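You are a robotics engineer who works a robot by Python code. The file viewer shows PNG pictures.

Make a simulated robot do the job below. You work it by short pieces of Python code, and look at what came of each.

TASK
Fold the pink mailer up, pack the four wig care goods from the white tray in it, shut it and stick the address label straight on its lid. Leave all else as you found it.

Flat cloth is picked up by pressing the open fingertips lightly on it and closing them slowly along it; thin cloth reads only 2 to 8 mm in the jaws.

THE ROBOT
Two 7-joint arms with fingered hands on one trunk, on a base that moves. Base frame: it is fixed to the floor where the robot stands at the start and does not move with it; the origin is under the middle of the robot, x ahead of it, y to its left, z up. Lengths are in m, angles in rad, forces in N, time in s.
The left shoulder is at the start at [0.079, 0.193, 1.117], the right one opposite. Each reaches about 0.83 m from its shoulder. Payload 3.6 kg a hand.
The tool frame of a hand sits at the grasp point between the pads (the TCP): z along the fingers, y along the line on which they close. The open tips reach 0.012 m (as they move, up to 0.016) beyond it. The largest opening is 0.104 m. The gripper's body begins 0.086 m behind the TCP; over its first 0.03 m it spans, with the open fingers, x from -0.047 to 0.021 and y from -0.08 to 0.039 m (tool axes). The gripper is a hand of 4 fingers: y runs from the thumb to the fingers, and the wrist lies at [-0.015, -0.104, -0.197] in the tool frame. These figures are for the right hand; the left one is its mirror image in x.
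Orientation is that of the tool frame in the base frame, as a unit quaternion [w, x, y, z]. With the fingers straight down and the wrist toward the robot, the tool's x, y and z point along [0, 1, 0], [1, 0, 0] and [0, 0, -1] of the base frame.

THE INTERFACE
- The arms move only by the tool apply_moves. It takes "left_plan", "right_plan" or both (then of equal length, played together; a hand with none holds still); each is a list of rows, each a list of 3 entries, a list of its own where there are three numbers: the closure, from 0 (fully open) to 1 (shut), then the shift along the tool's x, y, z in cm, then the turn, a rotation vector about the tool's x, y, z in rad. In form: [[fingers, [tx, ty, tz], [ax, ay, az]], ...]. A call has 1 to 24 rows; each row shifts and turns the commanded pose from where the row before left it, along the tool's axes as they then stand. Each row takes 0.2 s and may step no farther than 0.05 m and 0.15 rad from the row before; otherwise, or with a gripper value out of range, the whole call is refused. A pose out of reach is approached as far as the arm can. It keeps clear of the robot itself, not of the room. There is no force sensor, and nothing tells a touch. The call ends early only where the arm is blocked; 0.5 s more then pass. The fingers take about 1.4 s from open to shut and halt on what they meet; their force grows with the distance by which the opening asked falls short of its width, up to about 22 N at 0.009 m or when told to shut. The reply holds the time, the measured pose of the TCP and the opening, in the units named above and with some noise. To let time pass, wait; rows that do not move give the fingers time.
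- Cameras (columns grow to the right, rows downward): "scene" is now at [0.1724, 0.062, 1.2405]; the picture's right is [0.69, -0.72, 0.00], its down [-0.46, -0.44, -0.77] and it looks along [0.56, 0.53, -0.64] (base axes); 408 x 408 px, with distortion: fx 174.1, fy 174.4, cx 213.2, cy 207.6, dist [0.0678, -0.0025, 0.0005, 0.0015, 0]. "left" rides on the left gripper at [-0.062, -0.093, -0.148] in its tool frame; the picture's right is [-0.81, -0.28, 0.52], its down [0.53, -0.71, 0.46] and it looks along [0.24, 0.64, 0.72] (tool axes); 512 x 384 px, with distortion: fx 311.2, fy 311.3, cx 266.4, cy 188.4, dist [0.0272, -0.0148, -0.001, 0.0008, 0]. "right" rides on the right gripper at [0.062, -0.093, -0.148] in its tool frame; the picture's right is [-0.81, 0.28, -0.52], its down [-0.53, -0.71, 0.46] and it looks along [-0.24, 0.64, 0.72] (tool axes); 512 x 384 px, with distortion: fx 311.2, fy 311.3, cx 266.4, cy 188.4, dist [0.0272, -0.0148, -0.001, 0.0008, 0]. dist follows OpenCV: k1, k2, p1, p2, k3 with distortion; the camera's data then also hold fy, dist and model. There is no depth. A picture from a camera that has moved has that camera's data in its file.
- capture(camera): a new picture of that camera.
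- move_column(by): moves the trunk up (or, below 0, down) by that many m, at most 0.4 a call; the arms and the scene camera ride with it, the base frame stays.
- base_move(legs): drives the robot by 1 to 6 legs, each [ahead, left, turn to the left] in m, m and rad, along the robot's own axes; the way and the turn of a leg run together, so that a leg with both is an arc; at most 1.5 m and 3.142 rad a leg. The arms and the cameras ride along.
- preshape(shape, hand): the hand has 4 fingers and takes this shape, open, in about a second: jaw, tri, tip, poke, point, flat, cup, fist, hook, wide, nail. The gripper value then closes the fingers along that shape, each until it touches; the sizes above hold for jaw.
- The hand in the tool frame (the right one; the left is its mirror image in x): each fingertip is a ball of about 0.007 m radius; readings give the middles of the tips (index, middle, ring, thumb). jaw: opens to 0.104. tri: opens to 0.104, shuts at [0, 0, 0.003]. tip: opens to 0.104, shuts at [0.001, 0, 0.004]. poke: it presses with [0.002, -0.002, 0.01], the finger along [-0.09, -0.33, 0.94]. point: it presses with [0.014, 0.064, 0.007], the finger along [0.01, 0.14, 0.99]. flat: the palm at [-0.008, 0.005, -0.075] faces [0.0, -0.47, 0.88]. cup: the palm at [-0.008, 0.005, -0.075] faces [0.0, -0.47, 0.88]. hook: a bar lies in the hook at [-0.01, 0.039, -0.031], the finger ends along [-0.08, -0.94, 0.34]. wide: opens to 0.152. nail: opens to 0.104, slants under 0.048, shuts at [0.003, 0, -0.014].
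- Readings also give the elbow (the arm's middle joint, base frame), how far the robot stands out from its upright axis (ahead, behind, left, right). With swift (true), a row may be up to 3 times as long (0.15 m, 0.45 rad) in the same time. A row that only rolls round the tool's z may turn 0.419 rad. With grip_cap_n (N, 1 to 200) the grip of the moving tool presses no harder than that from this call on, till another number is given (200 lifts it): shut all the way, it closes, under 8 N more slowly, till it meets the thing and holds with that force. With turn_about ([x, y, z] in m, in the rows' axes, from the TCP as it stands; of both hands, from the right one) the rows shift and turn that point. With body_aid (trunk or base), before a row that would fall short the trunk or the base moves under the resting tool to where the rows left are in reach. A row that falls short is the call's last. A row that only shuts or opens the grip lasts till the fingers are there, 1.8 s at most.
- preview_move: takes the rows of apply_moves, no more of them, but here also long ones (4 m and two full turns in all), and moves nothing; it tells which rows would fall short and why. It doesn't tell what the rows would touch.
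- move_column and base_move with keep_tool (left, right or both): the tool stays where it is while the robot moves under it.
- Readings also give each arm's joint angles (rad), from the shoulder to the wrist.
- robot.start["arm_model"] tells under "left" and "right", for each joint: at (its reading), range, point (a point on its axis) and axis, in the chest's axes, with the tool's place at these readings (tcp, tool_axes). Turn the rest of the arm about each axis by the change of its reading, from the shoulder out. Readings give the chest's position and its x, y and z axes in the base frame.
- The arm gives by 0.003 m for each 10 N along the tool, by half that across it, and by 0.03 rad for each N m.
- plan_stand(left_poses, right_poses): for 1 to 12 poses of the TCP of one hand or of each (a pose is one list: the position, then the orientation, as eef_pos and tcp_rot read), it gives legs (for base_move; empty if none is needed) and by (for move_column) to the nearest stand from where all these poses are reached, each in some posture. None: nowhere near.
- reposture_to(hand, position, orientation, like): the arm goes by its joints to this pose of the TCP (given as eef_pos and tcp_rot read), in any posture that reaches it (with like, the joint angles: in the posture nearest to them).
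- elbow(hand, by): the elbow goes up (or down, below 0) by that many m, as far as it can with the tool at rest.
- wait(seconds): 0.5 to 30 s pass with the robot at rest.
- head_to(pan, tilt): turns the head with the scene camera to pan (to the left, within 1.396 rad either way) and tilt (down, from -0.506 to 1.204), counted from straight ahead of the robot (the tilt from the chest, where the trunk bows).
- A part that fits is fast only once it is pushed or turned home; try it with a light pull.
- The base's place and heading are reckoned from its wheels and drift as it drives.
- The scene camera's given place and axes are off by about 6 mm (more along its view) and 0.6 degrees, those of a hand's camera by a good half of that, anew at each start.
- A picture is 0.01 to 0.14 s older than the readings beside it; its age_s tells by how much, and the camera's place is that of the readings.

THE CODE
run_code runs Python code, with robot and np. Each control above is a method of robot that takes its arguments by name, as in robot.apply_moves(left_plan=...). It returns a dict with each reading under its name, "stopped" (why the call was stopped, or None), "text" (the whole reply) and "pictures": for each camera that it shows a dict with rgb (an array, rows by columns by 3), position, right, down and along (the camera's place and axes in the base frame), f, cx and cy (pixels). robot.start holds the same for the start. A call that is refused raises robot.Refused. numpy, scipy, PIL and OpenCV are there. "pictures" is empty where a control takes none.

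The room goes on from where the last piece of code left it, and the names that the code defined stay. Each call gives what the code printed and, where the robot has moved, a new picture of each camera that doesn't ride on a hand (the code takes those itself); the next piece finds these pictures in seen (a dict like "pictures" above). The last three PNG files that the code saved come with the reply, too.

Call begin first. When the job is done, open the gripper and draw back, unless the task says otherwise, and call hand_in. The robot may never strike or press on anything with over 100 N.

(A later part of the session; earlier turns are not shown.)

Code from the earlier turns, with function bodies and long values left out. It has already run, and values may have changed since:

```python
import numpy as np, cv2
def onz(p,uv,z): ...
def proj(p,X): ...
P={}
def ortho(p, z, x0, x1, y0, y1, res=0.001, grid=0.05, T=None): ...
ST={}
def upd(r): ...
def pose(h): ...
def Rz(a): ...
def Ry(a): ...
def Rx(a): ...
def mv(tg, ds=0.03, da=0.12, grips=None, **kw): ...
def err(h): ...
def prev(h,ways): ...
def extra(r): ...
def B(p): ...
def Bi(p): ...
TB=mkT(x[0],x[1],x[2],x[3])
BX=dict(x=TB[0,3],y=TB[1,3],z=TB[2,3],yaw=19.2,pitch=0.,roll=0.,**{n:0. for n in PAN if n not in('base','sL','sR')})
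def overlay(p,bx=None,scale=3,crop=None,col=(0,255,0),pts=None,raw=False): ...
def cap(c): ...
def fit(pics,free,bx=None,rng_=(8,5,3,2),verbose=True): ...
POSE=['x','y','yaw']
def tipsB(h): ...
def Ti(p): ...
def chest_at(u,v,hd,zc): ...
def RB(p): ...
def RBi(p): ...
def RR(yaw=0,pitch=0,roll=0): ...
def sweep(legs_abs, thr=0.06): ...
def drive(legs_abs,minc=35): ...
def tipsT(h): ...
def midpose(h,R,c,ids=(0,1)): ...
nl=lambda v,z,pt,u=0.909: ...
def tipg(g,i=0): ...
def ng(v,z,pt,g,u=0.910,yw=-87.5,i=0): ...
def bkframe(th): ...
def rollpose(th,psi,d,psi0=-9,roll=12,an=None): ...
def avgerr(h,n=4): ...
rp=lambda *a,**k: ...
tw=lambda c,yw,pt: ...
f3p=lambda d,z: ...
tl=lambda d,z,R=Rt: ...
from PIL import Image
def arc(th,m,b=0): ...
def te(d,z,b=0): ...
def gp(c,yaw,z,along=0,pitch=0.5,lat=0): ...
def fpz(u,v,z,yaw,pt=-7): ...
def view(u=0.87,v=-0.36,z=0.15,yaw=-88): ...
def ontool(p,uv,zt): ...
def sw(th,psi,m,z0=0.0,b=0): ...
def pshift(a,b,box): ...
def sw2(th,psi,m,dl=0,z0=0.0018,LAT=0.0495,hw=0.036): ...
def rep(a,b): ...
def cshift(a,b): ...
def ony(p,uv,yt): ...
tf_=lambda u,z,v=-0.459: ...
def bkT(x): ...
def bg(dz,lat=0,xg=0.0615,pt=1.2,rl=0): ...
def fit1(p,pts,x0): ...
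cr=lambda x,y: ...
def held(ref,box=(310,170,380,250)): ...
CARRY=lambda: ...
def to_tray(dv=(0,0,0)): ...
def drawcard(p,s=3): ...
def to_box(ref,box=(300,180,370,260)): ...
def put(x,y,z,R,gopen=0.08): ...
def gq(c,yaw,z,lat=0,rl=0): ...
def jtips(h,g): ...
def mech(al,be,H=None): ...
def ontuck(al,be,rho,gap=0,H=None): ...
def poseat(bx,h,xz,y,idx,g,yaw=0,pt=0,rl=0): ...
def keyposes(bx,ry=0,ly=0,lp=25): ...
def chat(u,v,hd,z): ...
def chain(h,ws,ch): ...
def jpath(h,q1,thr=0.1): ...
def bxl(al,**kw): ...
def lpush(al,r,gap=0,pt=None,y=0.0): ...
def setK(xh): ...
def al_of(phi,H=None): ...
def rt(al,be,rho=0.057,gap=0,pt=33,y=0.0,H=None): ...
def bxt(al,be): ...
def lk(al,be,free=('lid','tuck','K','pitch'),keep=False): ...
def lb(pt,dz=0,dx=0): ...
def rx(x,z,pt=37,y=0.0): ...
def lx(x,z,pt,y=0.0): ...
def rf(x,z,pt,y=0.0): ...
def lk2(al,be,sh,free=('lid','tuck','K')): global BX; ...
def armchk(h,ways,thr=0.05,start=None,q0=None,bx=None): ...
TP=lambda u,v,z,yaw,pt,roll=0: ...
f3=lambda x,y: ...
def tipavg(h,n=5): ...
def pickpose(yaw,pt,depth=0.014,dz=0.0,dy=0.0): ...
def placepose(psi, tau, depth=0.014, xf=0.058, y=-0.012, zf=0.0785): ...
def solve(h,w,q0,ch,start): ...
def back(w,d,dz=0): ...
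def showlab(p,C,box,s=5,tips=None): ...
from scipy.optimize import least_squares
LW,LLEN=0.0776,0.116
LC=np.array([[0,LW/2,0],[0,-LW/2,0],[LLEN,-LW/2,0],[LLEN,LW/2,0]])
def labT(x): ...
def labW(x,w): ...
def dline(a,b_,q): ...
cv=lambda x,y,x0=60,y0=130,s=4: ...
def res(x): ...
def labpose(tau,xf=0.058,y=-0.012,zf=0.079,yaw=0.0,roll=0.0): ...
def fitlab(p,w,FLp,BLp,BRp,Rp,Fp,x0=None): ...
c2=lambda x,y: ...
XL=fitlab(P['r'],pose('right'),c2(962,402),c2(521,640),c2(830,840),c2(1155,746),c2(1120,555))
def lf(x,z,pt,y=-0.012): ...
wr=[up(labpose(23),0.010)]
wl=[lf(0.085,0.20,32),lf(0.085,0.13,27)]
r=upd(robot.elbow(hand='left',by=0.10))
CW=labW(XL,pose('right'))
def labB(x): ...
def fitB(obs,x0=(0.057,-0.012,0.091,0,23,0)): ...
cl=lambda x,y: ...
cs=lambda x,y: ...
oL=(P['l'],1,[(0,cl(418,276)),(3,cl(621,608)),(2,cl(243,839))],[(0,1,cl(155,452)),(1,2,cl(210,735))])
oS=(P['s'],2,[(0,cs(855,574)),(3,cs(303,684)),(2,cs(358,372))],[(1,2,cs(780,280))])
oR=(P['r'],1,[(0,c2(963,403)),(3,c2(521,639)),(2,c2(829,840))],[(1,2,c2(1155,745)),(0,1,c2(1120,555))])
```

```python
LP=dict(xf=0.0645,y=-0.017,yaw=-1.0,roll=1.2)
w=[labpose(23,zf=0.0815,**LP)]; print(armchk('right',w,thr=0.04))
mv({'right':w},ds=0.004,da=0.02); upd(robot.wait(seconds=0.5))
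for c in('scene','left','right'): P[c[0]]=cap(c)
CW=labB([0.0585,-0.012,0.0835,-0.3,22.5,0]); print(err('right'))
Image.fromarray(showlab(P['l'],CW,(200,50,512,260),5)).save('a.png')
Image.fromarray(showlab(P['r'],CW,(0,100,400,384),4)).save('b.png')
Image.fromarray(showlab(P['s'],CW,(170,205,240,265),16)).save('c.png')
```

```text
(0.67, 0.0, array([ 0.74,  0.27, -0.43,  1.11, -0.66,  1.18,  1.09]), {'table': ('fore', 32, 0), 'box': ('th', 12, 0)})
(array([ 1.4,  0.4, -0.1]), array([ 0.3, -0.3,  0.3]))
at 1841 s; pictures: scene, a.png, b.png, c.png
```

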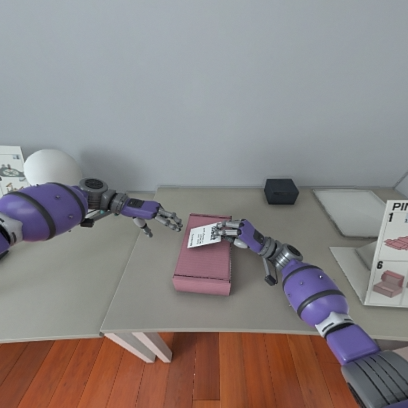

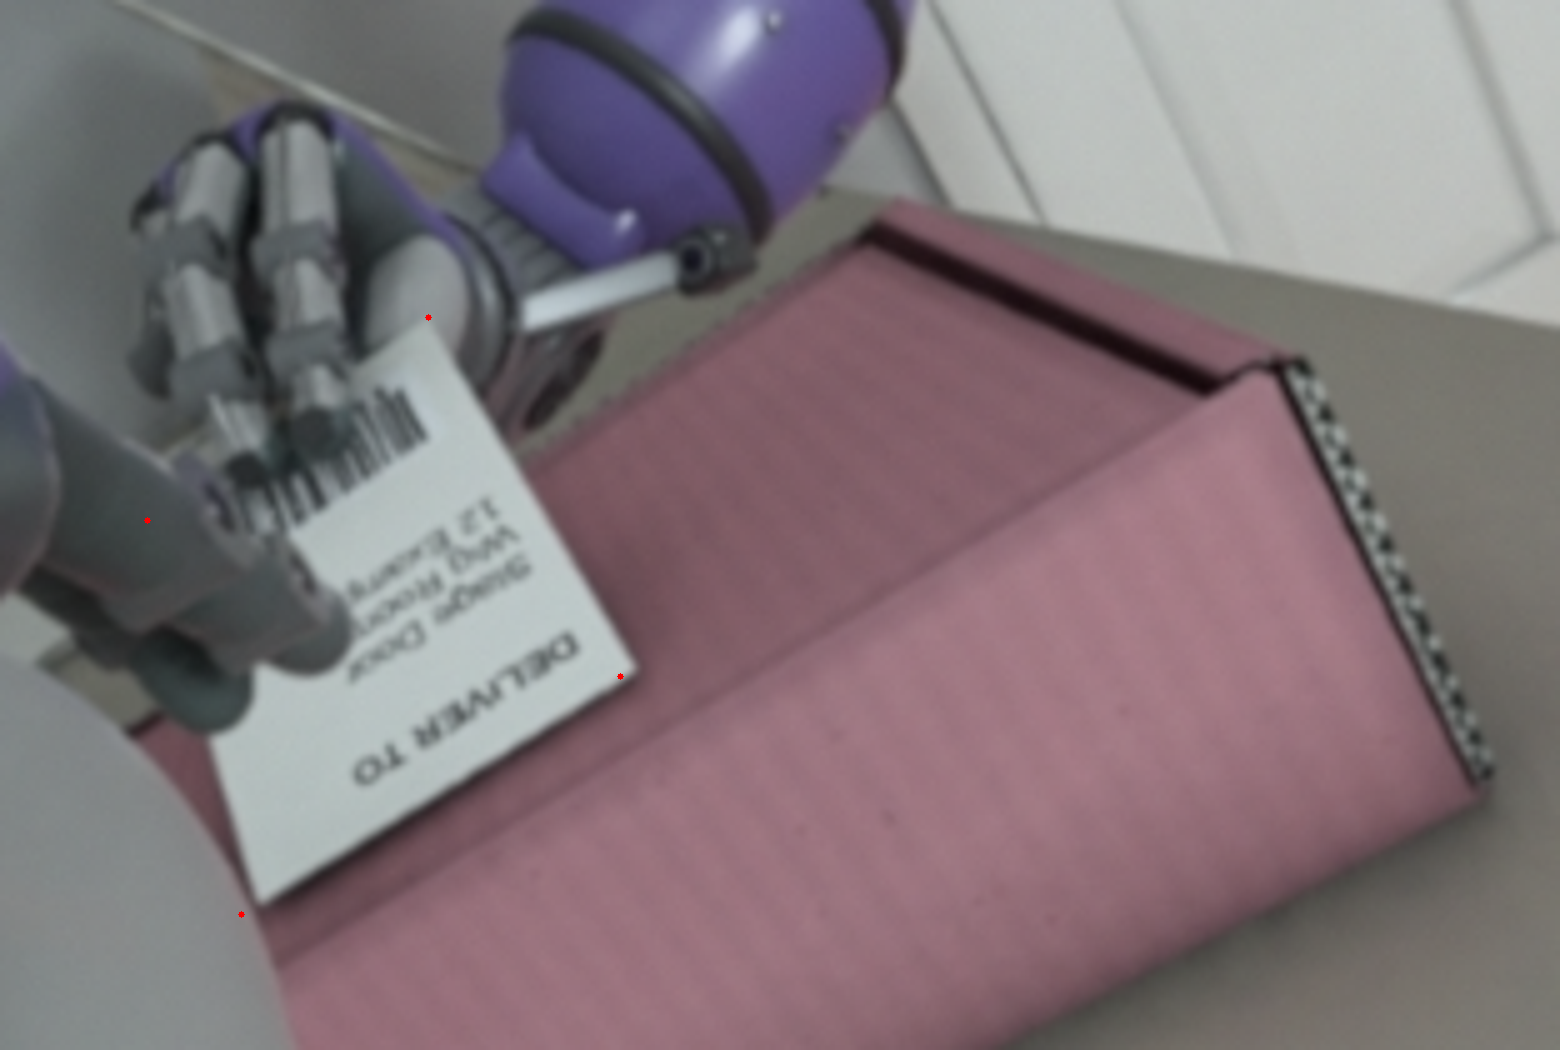

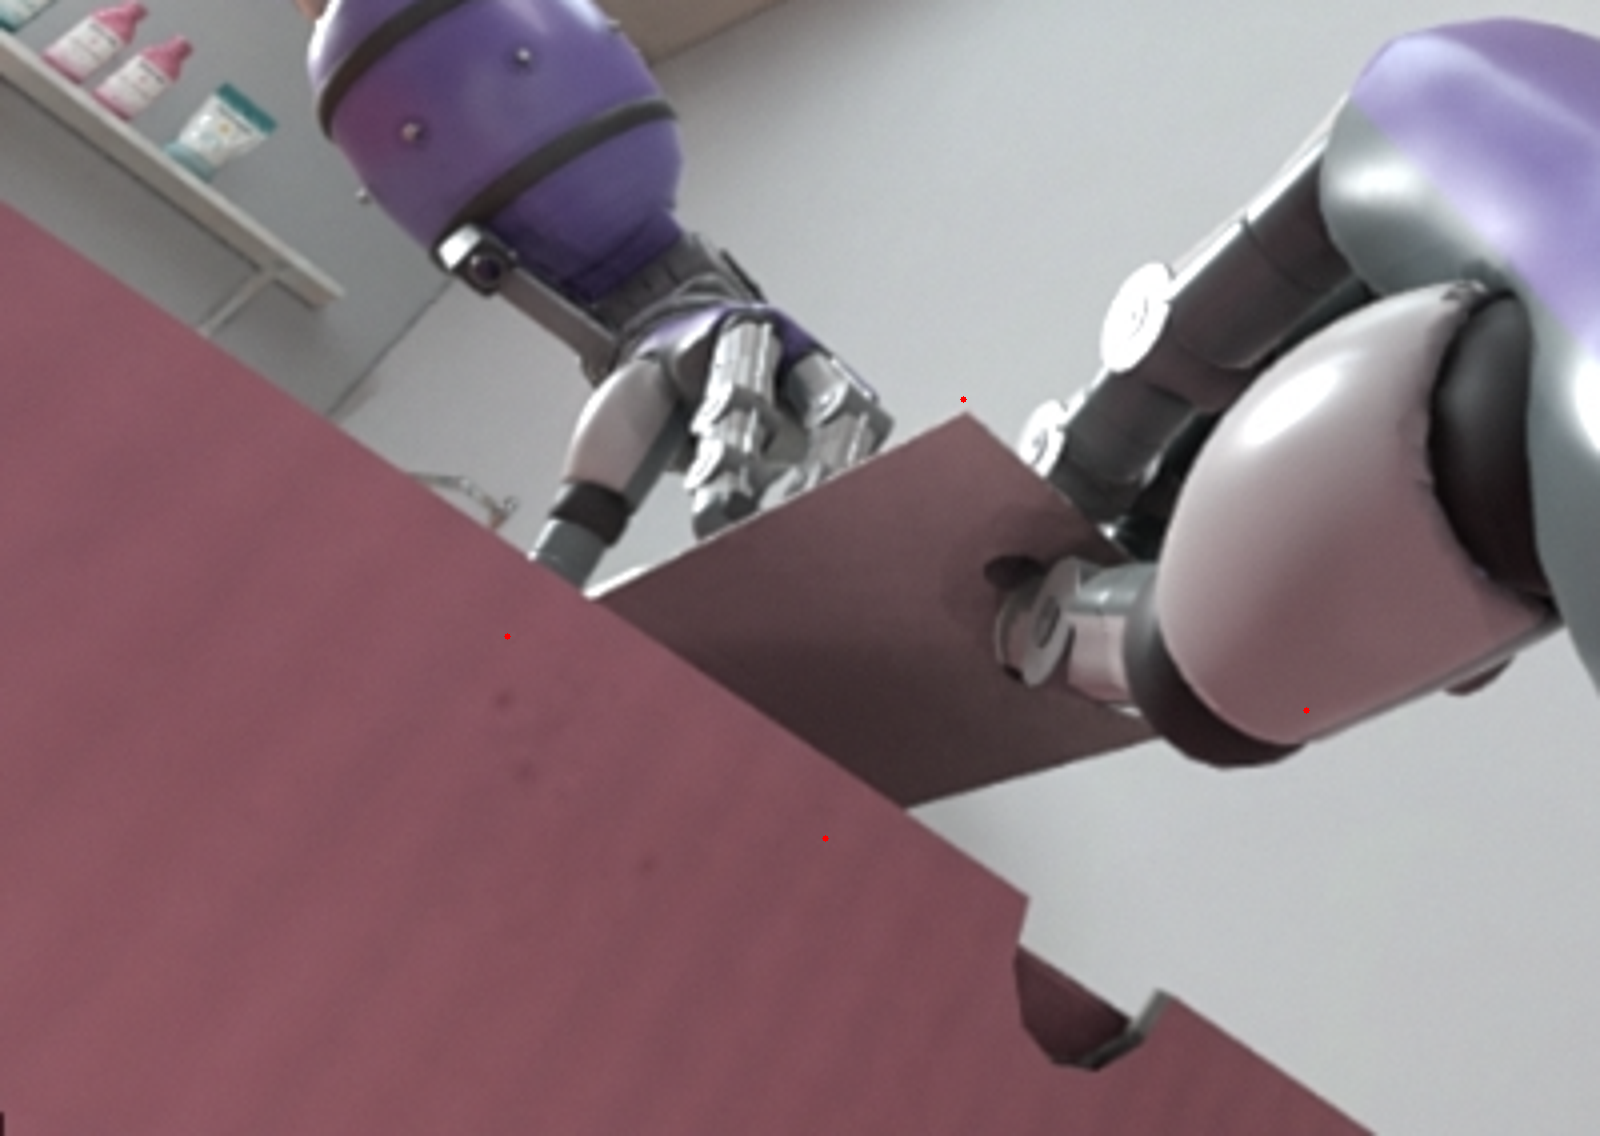

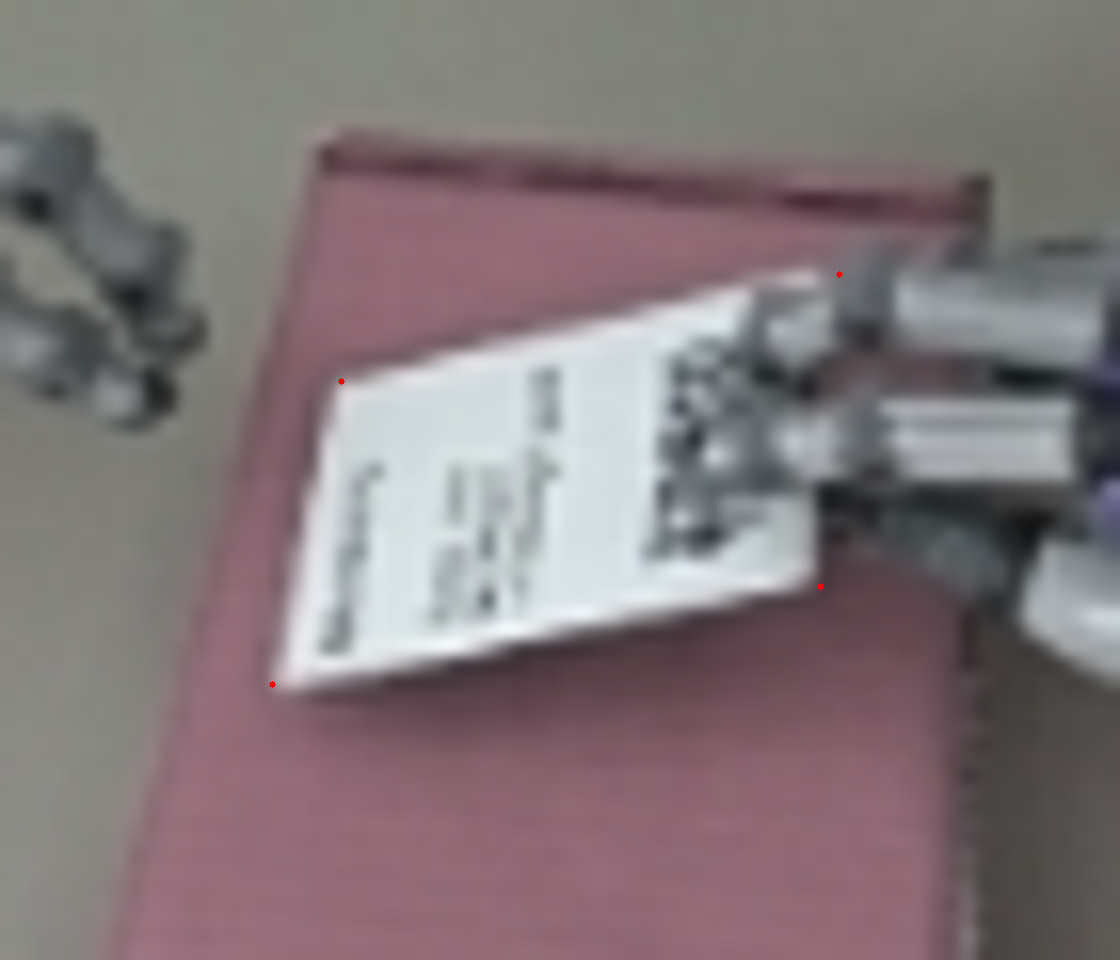

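```python
oL=(P['l'],1,[(0,cl(427,319)),(3,cl(639,671)),(2,cl(261,905))],[(1,2,cl(207,740))])
oS=(P['s'],2,[(0,cs(820,582)),(3,cs(274,692)),(2,cs(333,382))],[(1,2,cs(770,275))])
fitB([oL]); fitB([oL,oS])
for z in (0.079,0.082):
    A=[Bi(onz(P['l'],np.array([q]),BX['z']+z)[0]) for q in (cl(639,671),cl(261,905),cl(278,965),cl(1200,402))]
    print(np.round(A,4),'label edge',np.degrees(np.arctan2(A[0][0]-A[1][0],A[0][1]-A[1][1])),'hinge',np.degrees(np.arctan2(A[3][0]-A[2][0],A[3][1]-A[2][1])))
Image.fromarray(ortho(P['l'],0.0795,-0.09,0.10,-0.14,0.14,0.0002,0.02,T=TB)).save('a.png')
Image.fromarray(ortho(P['s'],0.0795,-0.10,0.10,-0.14,0.14,0.0002,0.02,T=TB)).save('b.png')
```

```text
[ 0.0541 -0.0095  0.0805] [ 1.5 24.1 -1.9] [-0.2  0.   0.1  0.  -0.3  0.1  0.4]
[ 0.0588 -0.0089  0.0829] [ 1.4 23.3 -1.3] [-0.1 -0.6  0.1 -0.5 -1.4  0.9 -0.5  0.4  0.3  0.2  1.2 -0.3  1.1  0.7]
[[ 0.0517  0.0291  0.079 ]
 [ 0.0503 -0.0502  0.079 ]
 [ 0.0729 -0.0457  0.079 ]
 [ 0.074   0.1154  0.079 ]] label edge 1.0142102795636467 hinge 0.391191190132083
[[ 0.0578  0.0296  0.082 ]
 [ 0.0564 -0.0477  0.082 ]
 [ 0.0784 -0.0432  0.082 ]
 [ 0.0795  0.1137  0.082 ]] label edge 1.0142102795636418 hinge 0.39119119013206666
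at 1841 s; pictures: a.png, b.png
```

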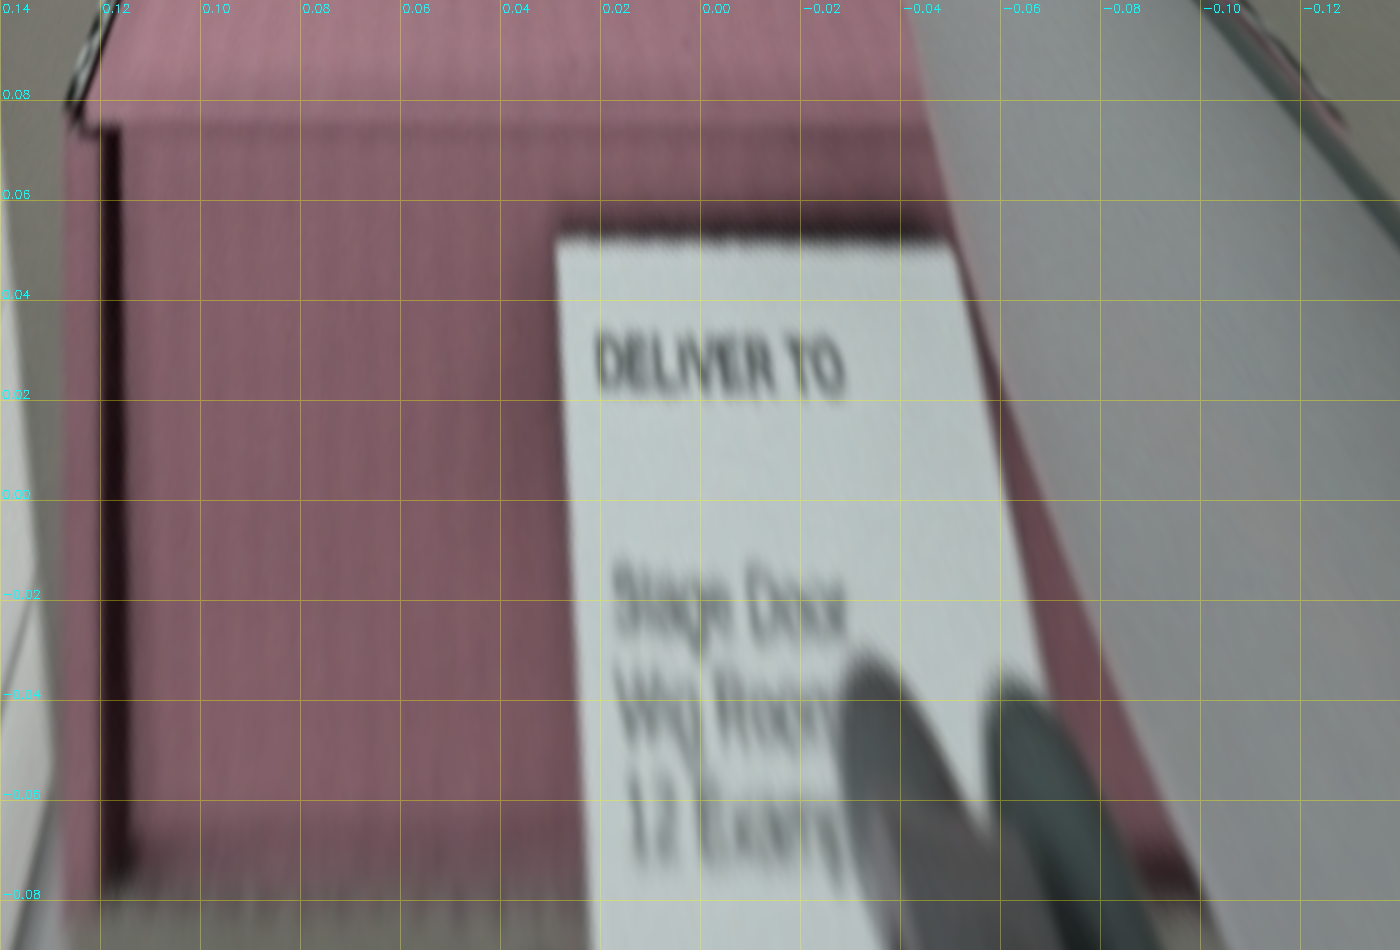

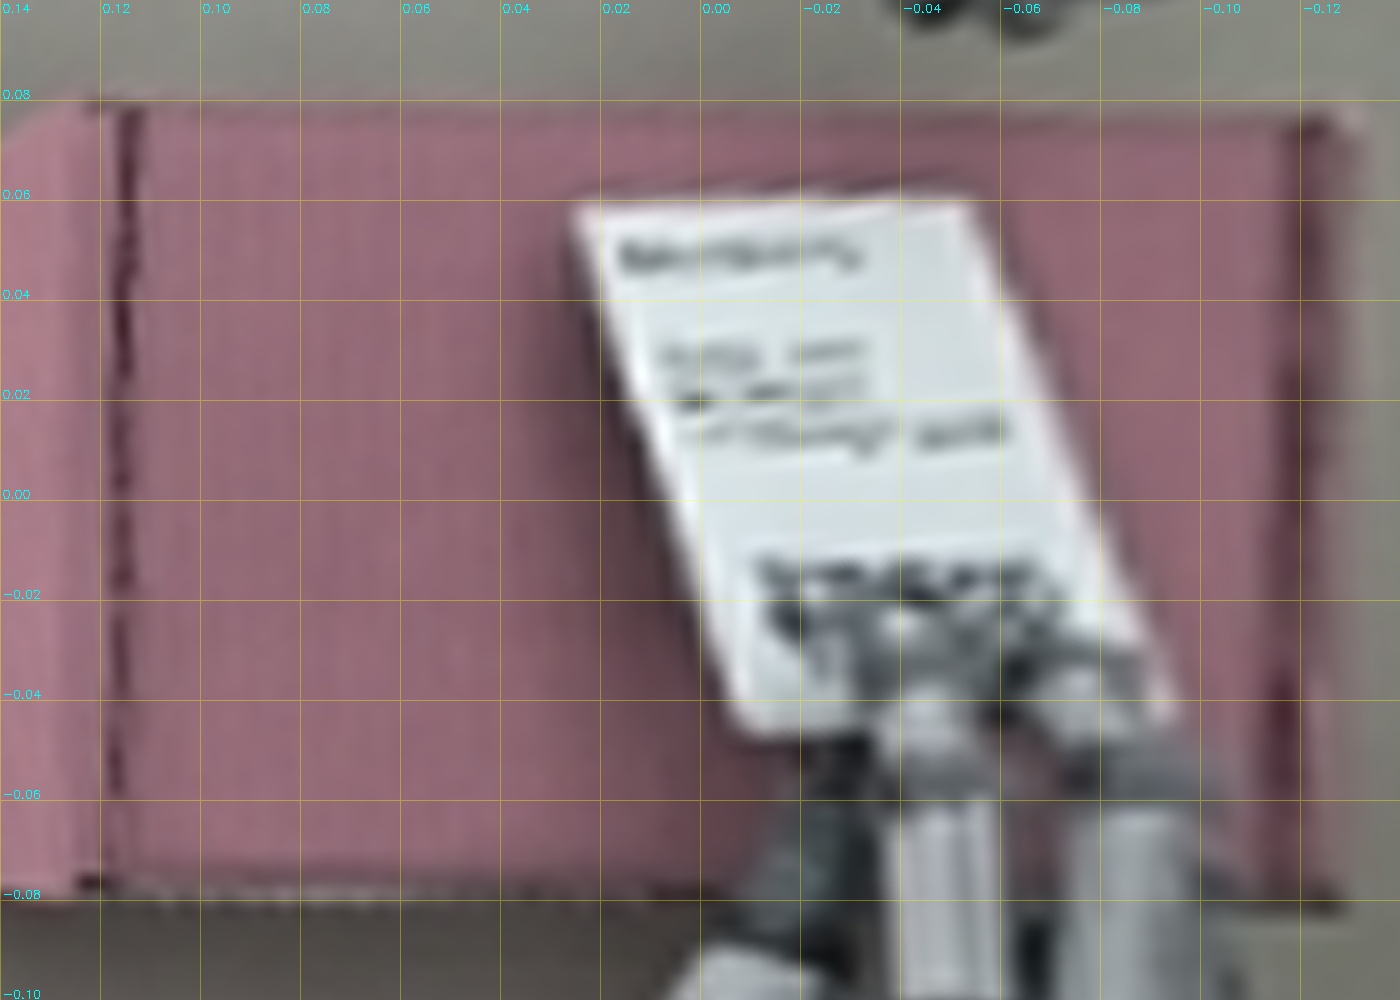

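```python
mv({'right':[labpose(23,zf=0.0865,**LP)]},ds=0.003,da=0.02)
LP=dict(xf=0.0640,y=-0.0185,yaw=-2.7,roll=2.4)
mv({'right':[labpose(23,zf=0.0865,**LP)]},ds=0.003,da=0.02)
w=[labpose(23,zf=0.0810,**LP)]; print(armchk('right',w,thr=0.04))
mv({'right':w},ds=0.002,da=0.02); upd(robot.wait(seconds=0.5))
def labview():
    for c in('scene','left','right'): P[c[0]]=cap(c)
    Image.fromarray(np.vstack([ortho(P['l'],0.0805,0.0,0.09,-0.14,0.14,0.0002,0.02,T=TB),ortho(P['s'],0.0805,-0.09,0.09,-0.14,0.14,0.0002,0.02,T=TB)])).save('a.png')
    Image.fromarray(showlab(P['l'],[],(200,50,512,260),5)).save('b.png')
    Image.fromarray(showlab(P['r'],[],(0,100,400,384),4,'right')).save('c.png')
labview(); print(err('right'))
```

```text
(0.68, 0.0, array([ 0.7 ,  0.27, -0.42,  1.17, -0.66,  1.12,  1.1 ]), {'table': ('fore', 32, 0), 'box': ('th', 11, 0)})
(array([ 0.6, -0.1,  0.7]), array([ 0.1, -0.4,  0.3]))
at 1844 s; pictures: scene, a.png, b.png, c.png
```

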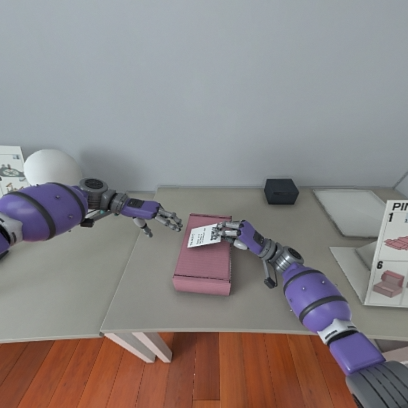

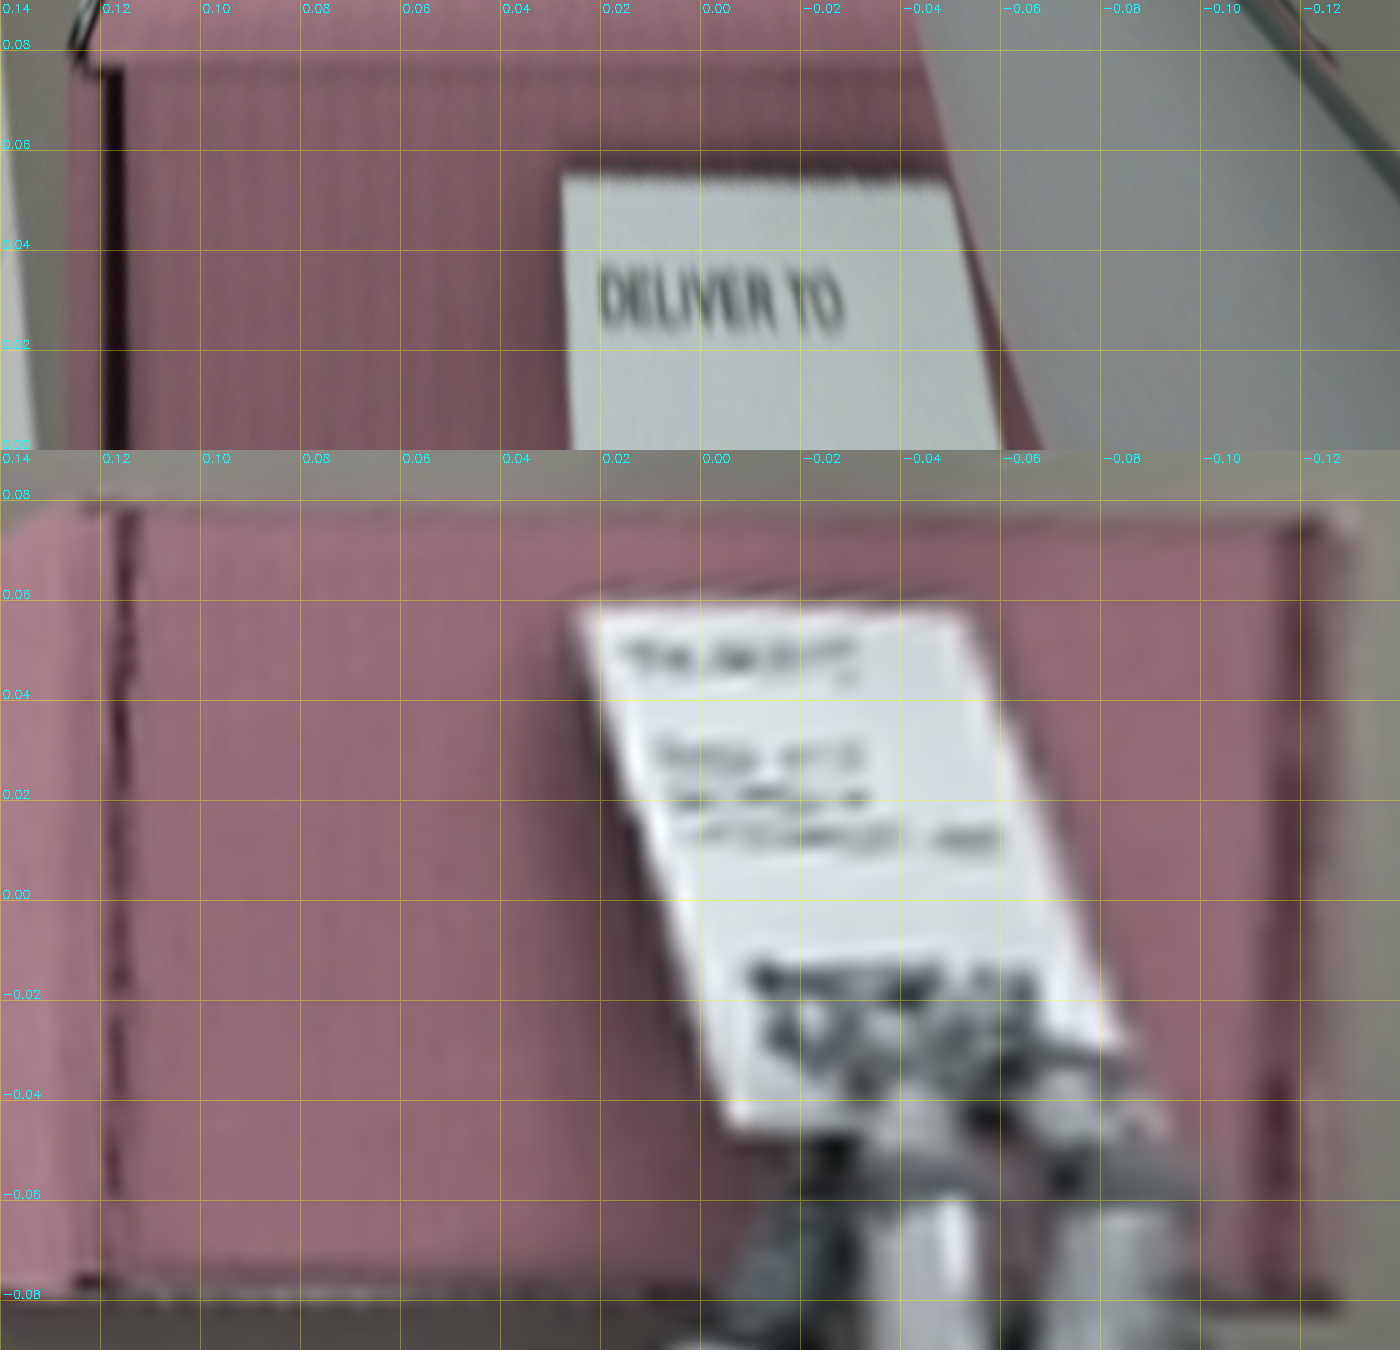

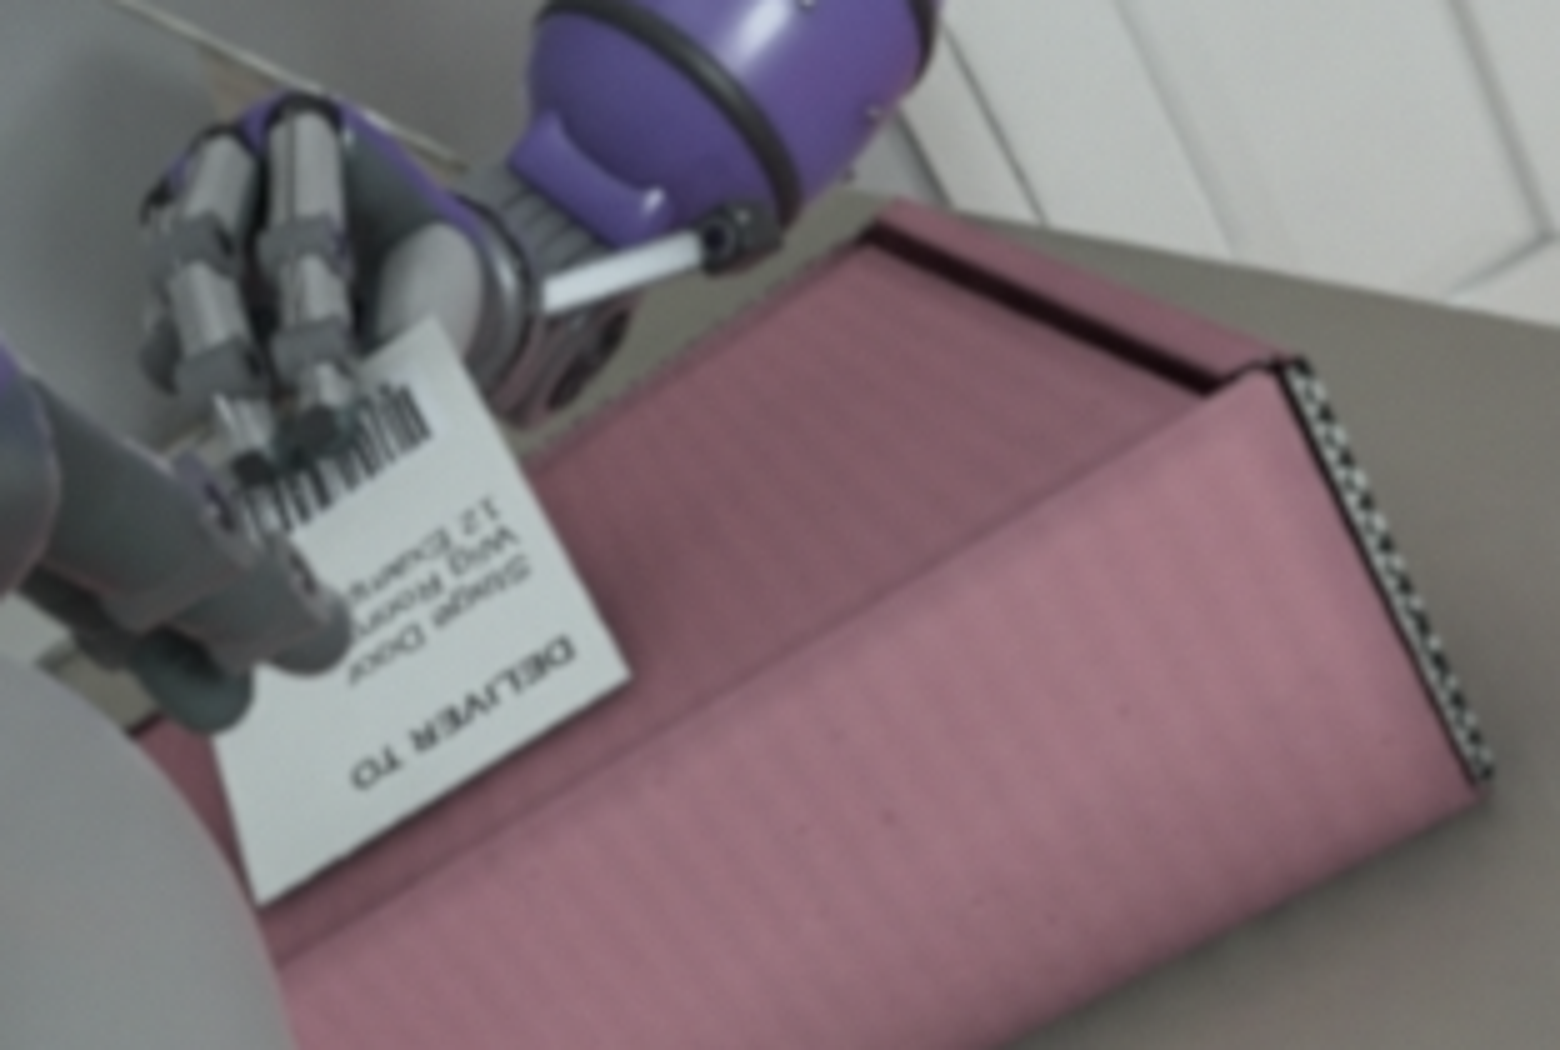

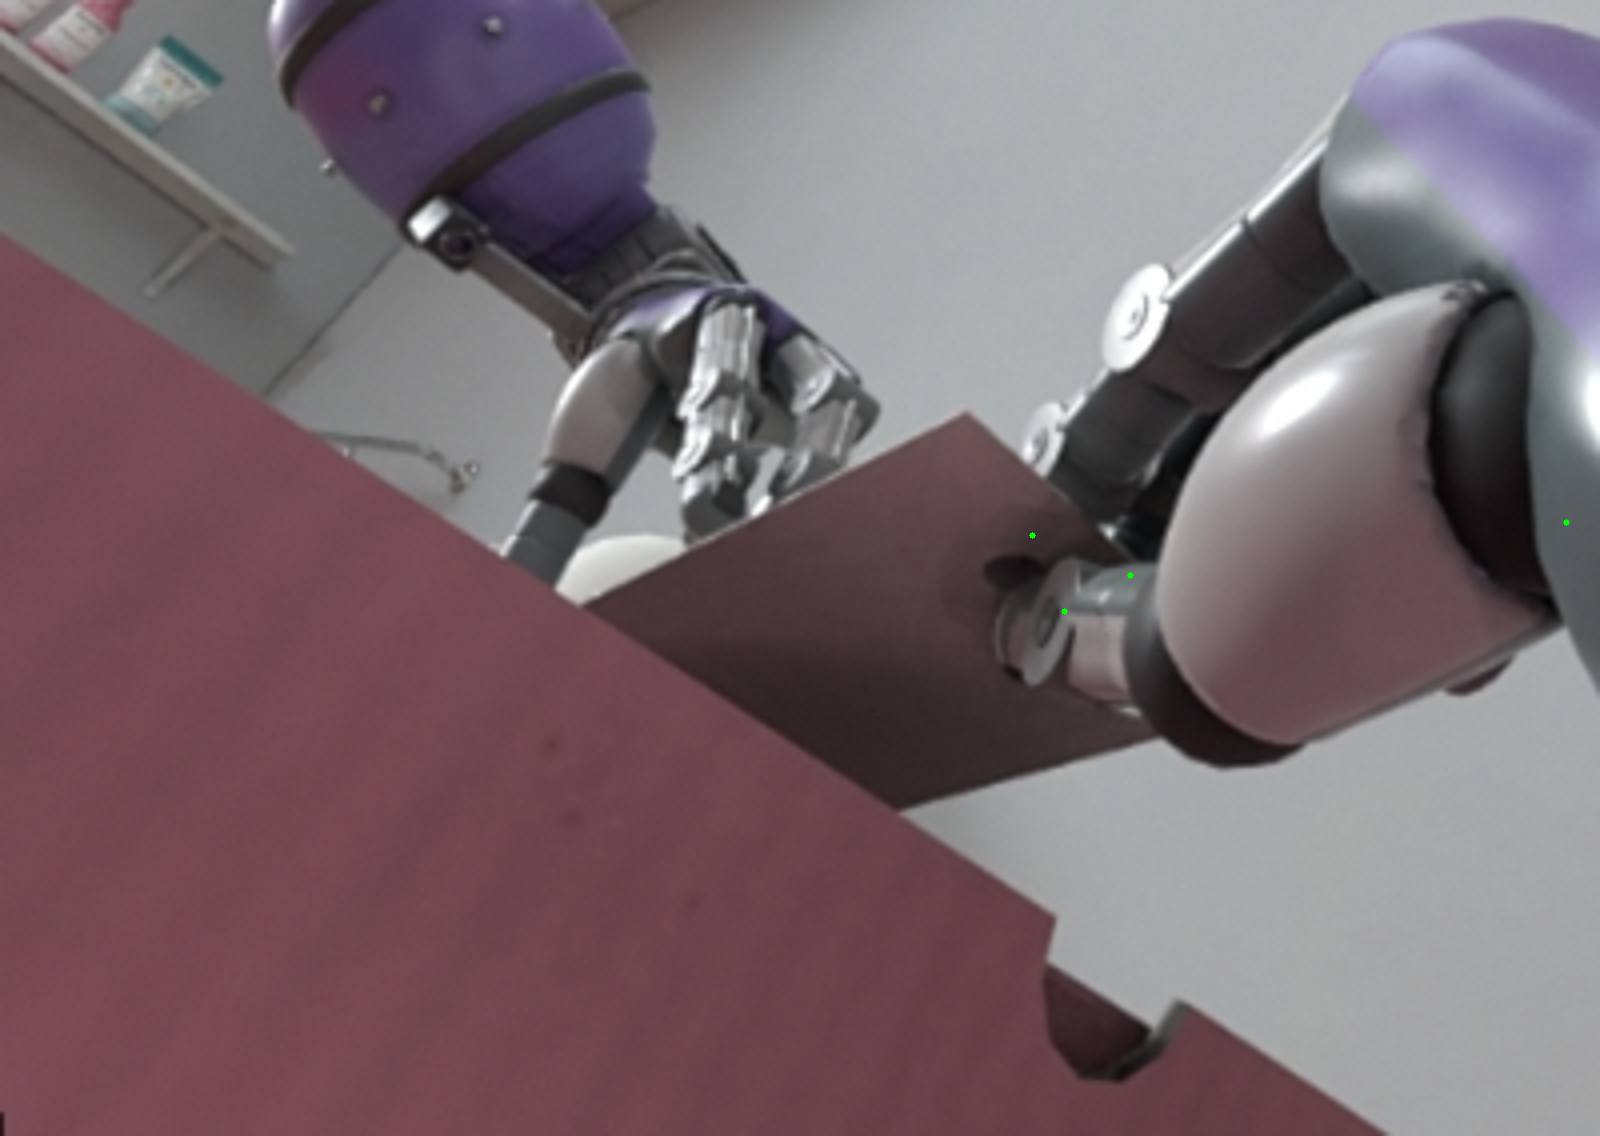

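```python
mv({'right':[labpose(23,zf=0.0785,**LP)]},ds=0.002,da=0.02)
wl=[lf(0.056,0.115,25),lf(0.0495,0.095,24)]
print(armchk('left',wl,thr=0.03),prev('left',wl)[:25])
mv({'left':wl},ds=0.006,da=0.03); upd(robot.wait(seconds=0.5))
labview(); print(err('right'),err('left')); print(tipsB('left')); print(tipsB('right'))
```

```text
(0.38, 0.0, array([ 1.41,  0.76, -1.36,  1.1 ,  2.45, -1.14, -1.72]), {'box': ('f0', 9, 1)}) every row is in reach
lef
(array([-0.6, -0.5,  1.2]), array([-0. , -0.6,  0. ])) (array([0.1, 0.9, 0. ]), array([-0. , -0.3,  0. ]))
[[ 0.0518 -0.0037  0.0942]
 [ 0.0498 -0.0211  0.0963]
 [ 0.1347 -0.0381  0.123 ]
 [ 0.1581 -0.0133  0.0485]]
[[-0.0271 -0.0011  0.1238]
 [-0.0327 -0.0163  0.1271]
 [-0.1036 -0.0117  0.1363]
 [-0.0347 -0.0084  0.1154]]
at 1848 s; pictures: scene, a.png, b.png, c.png
```

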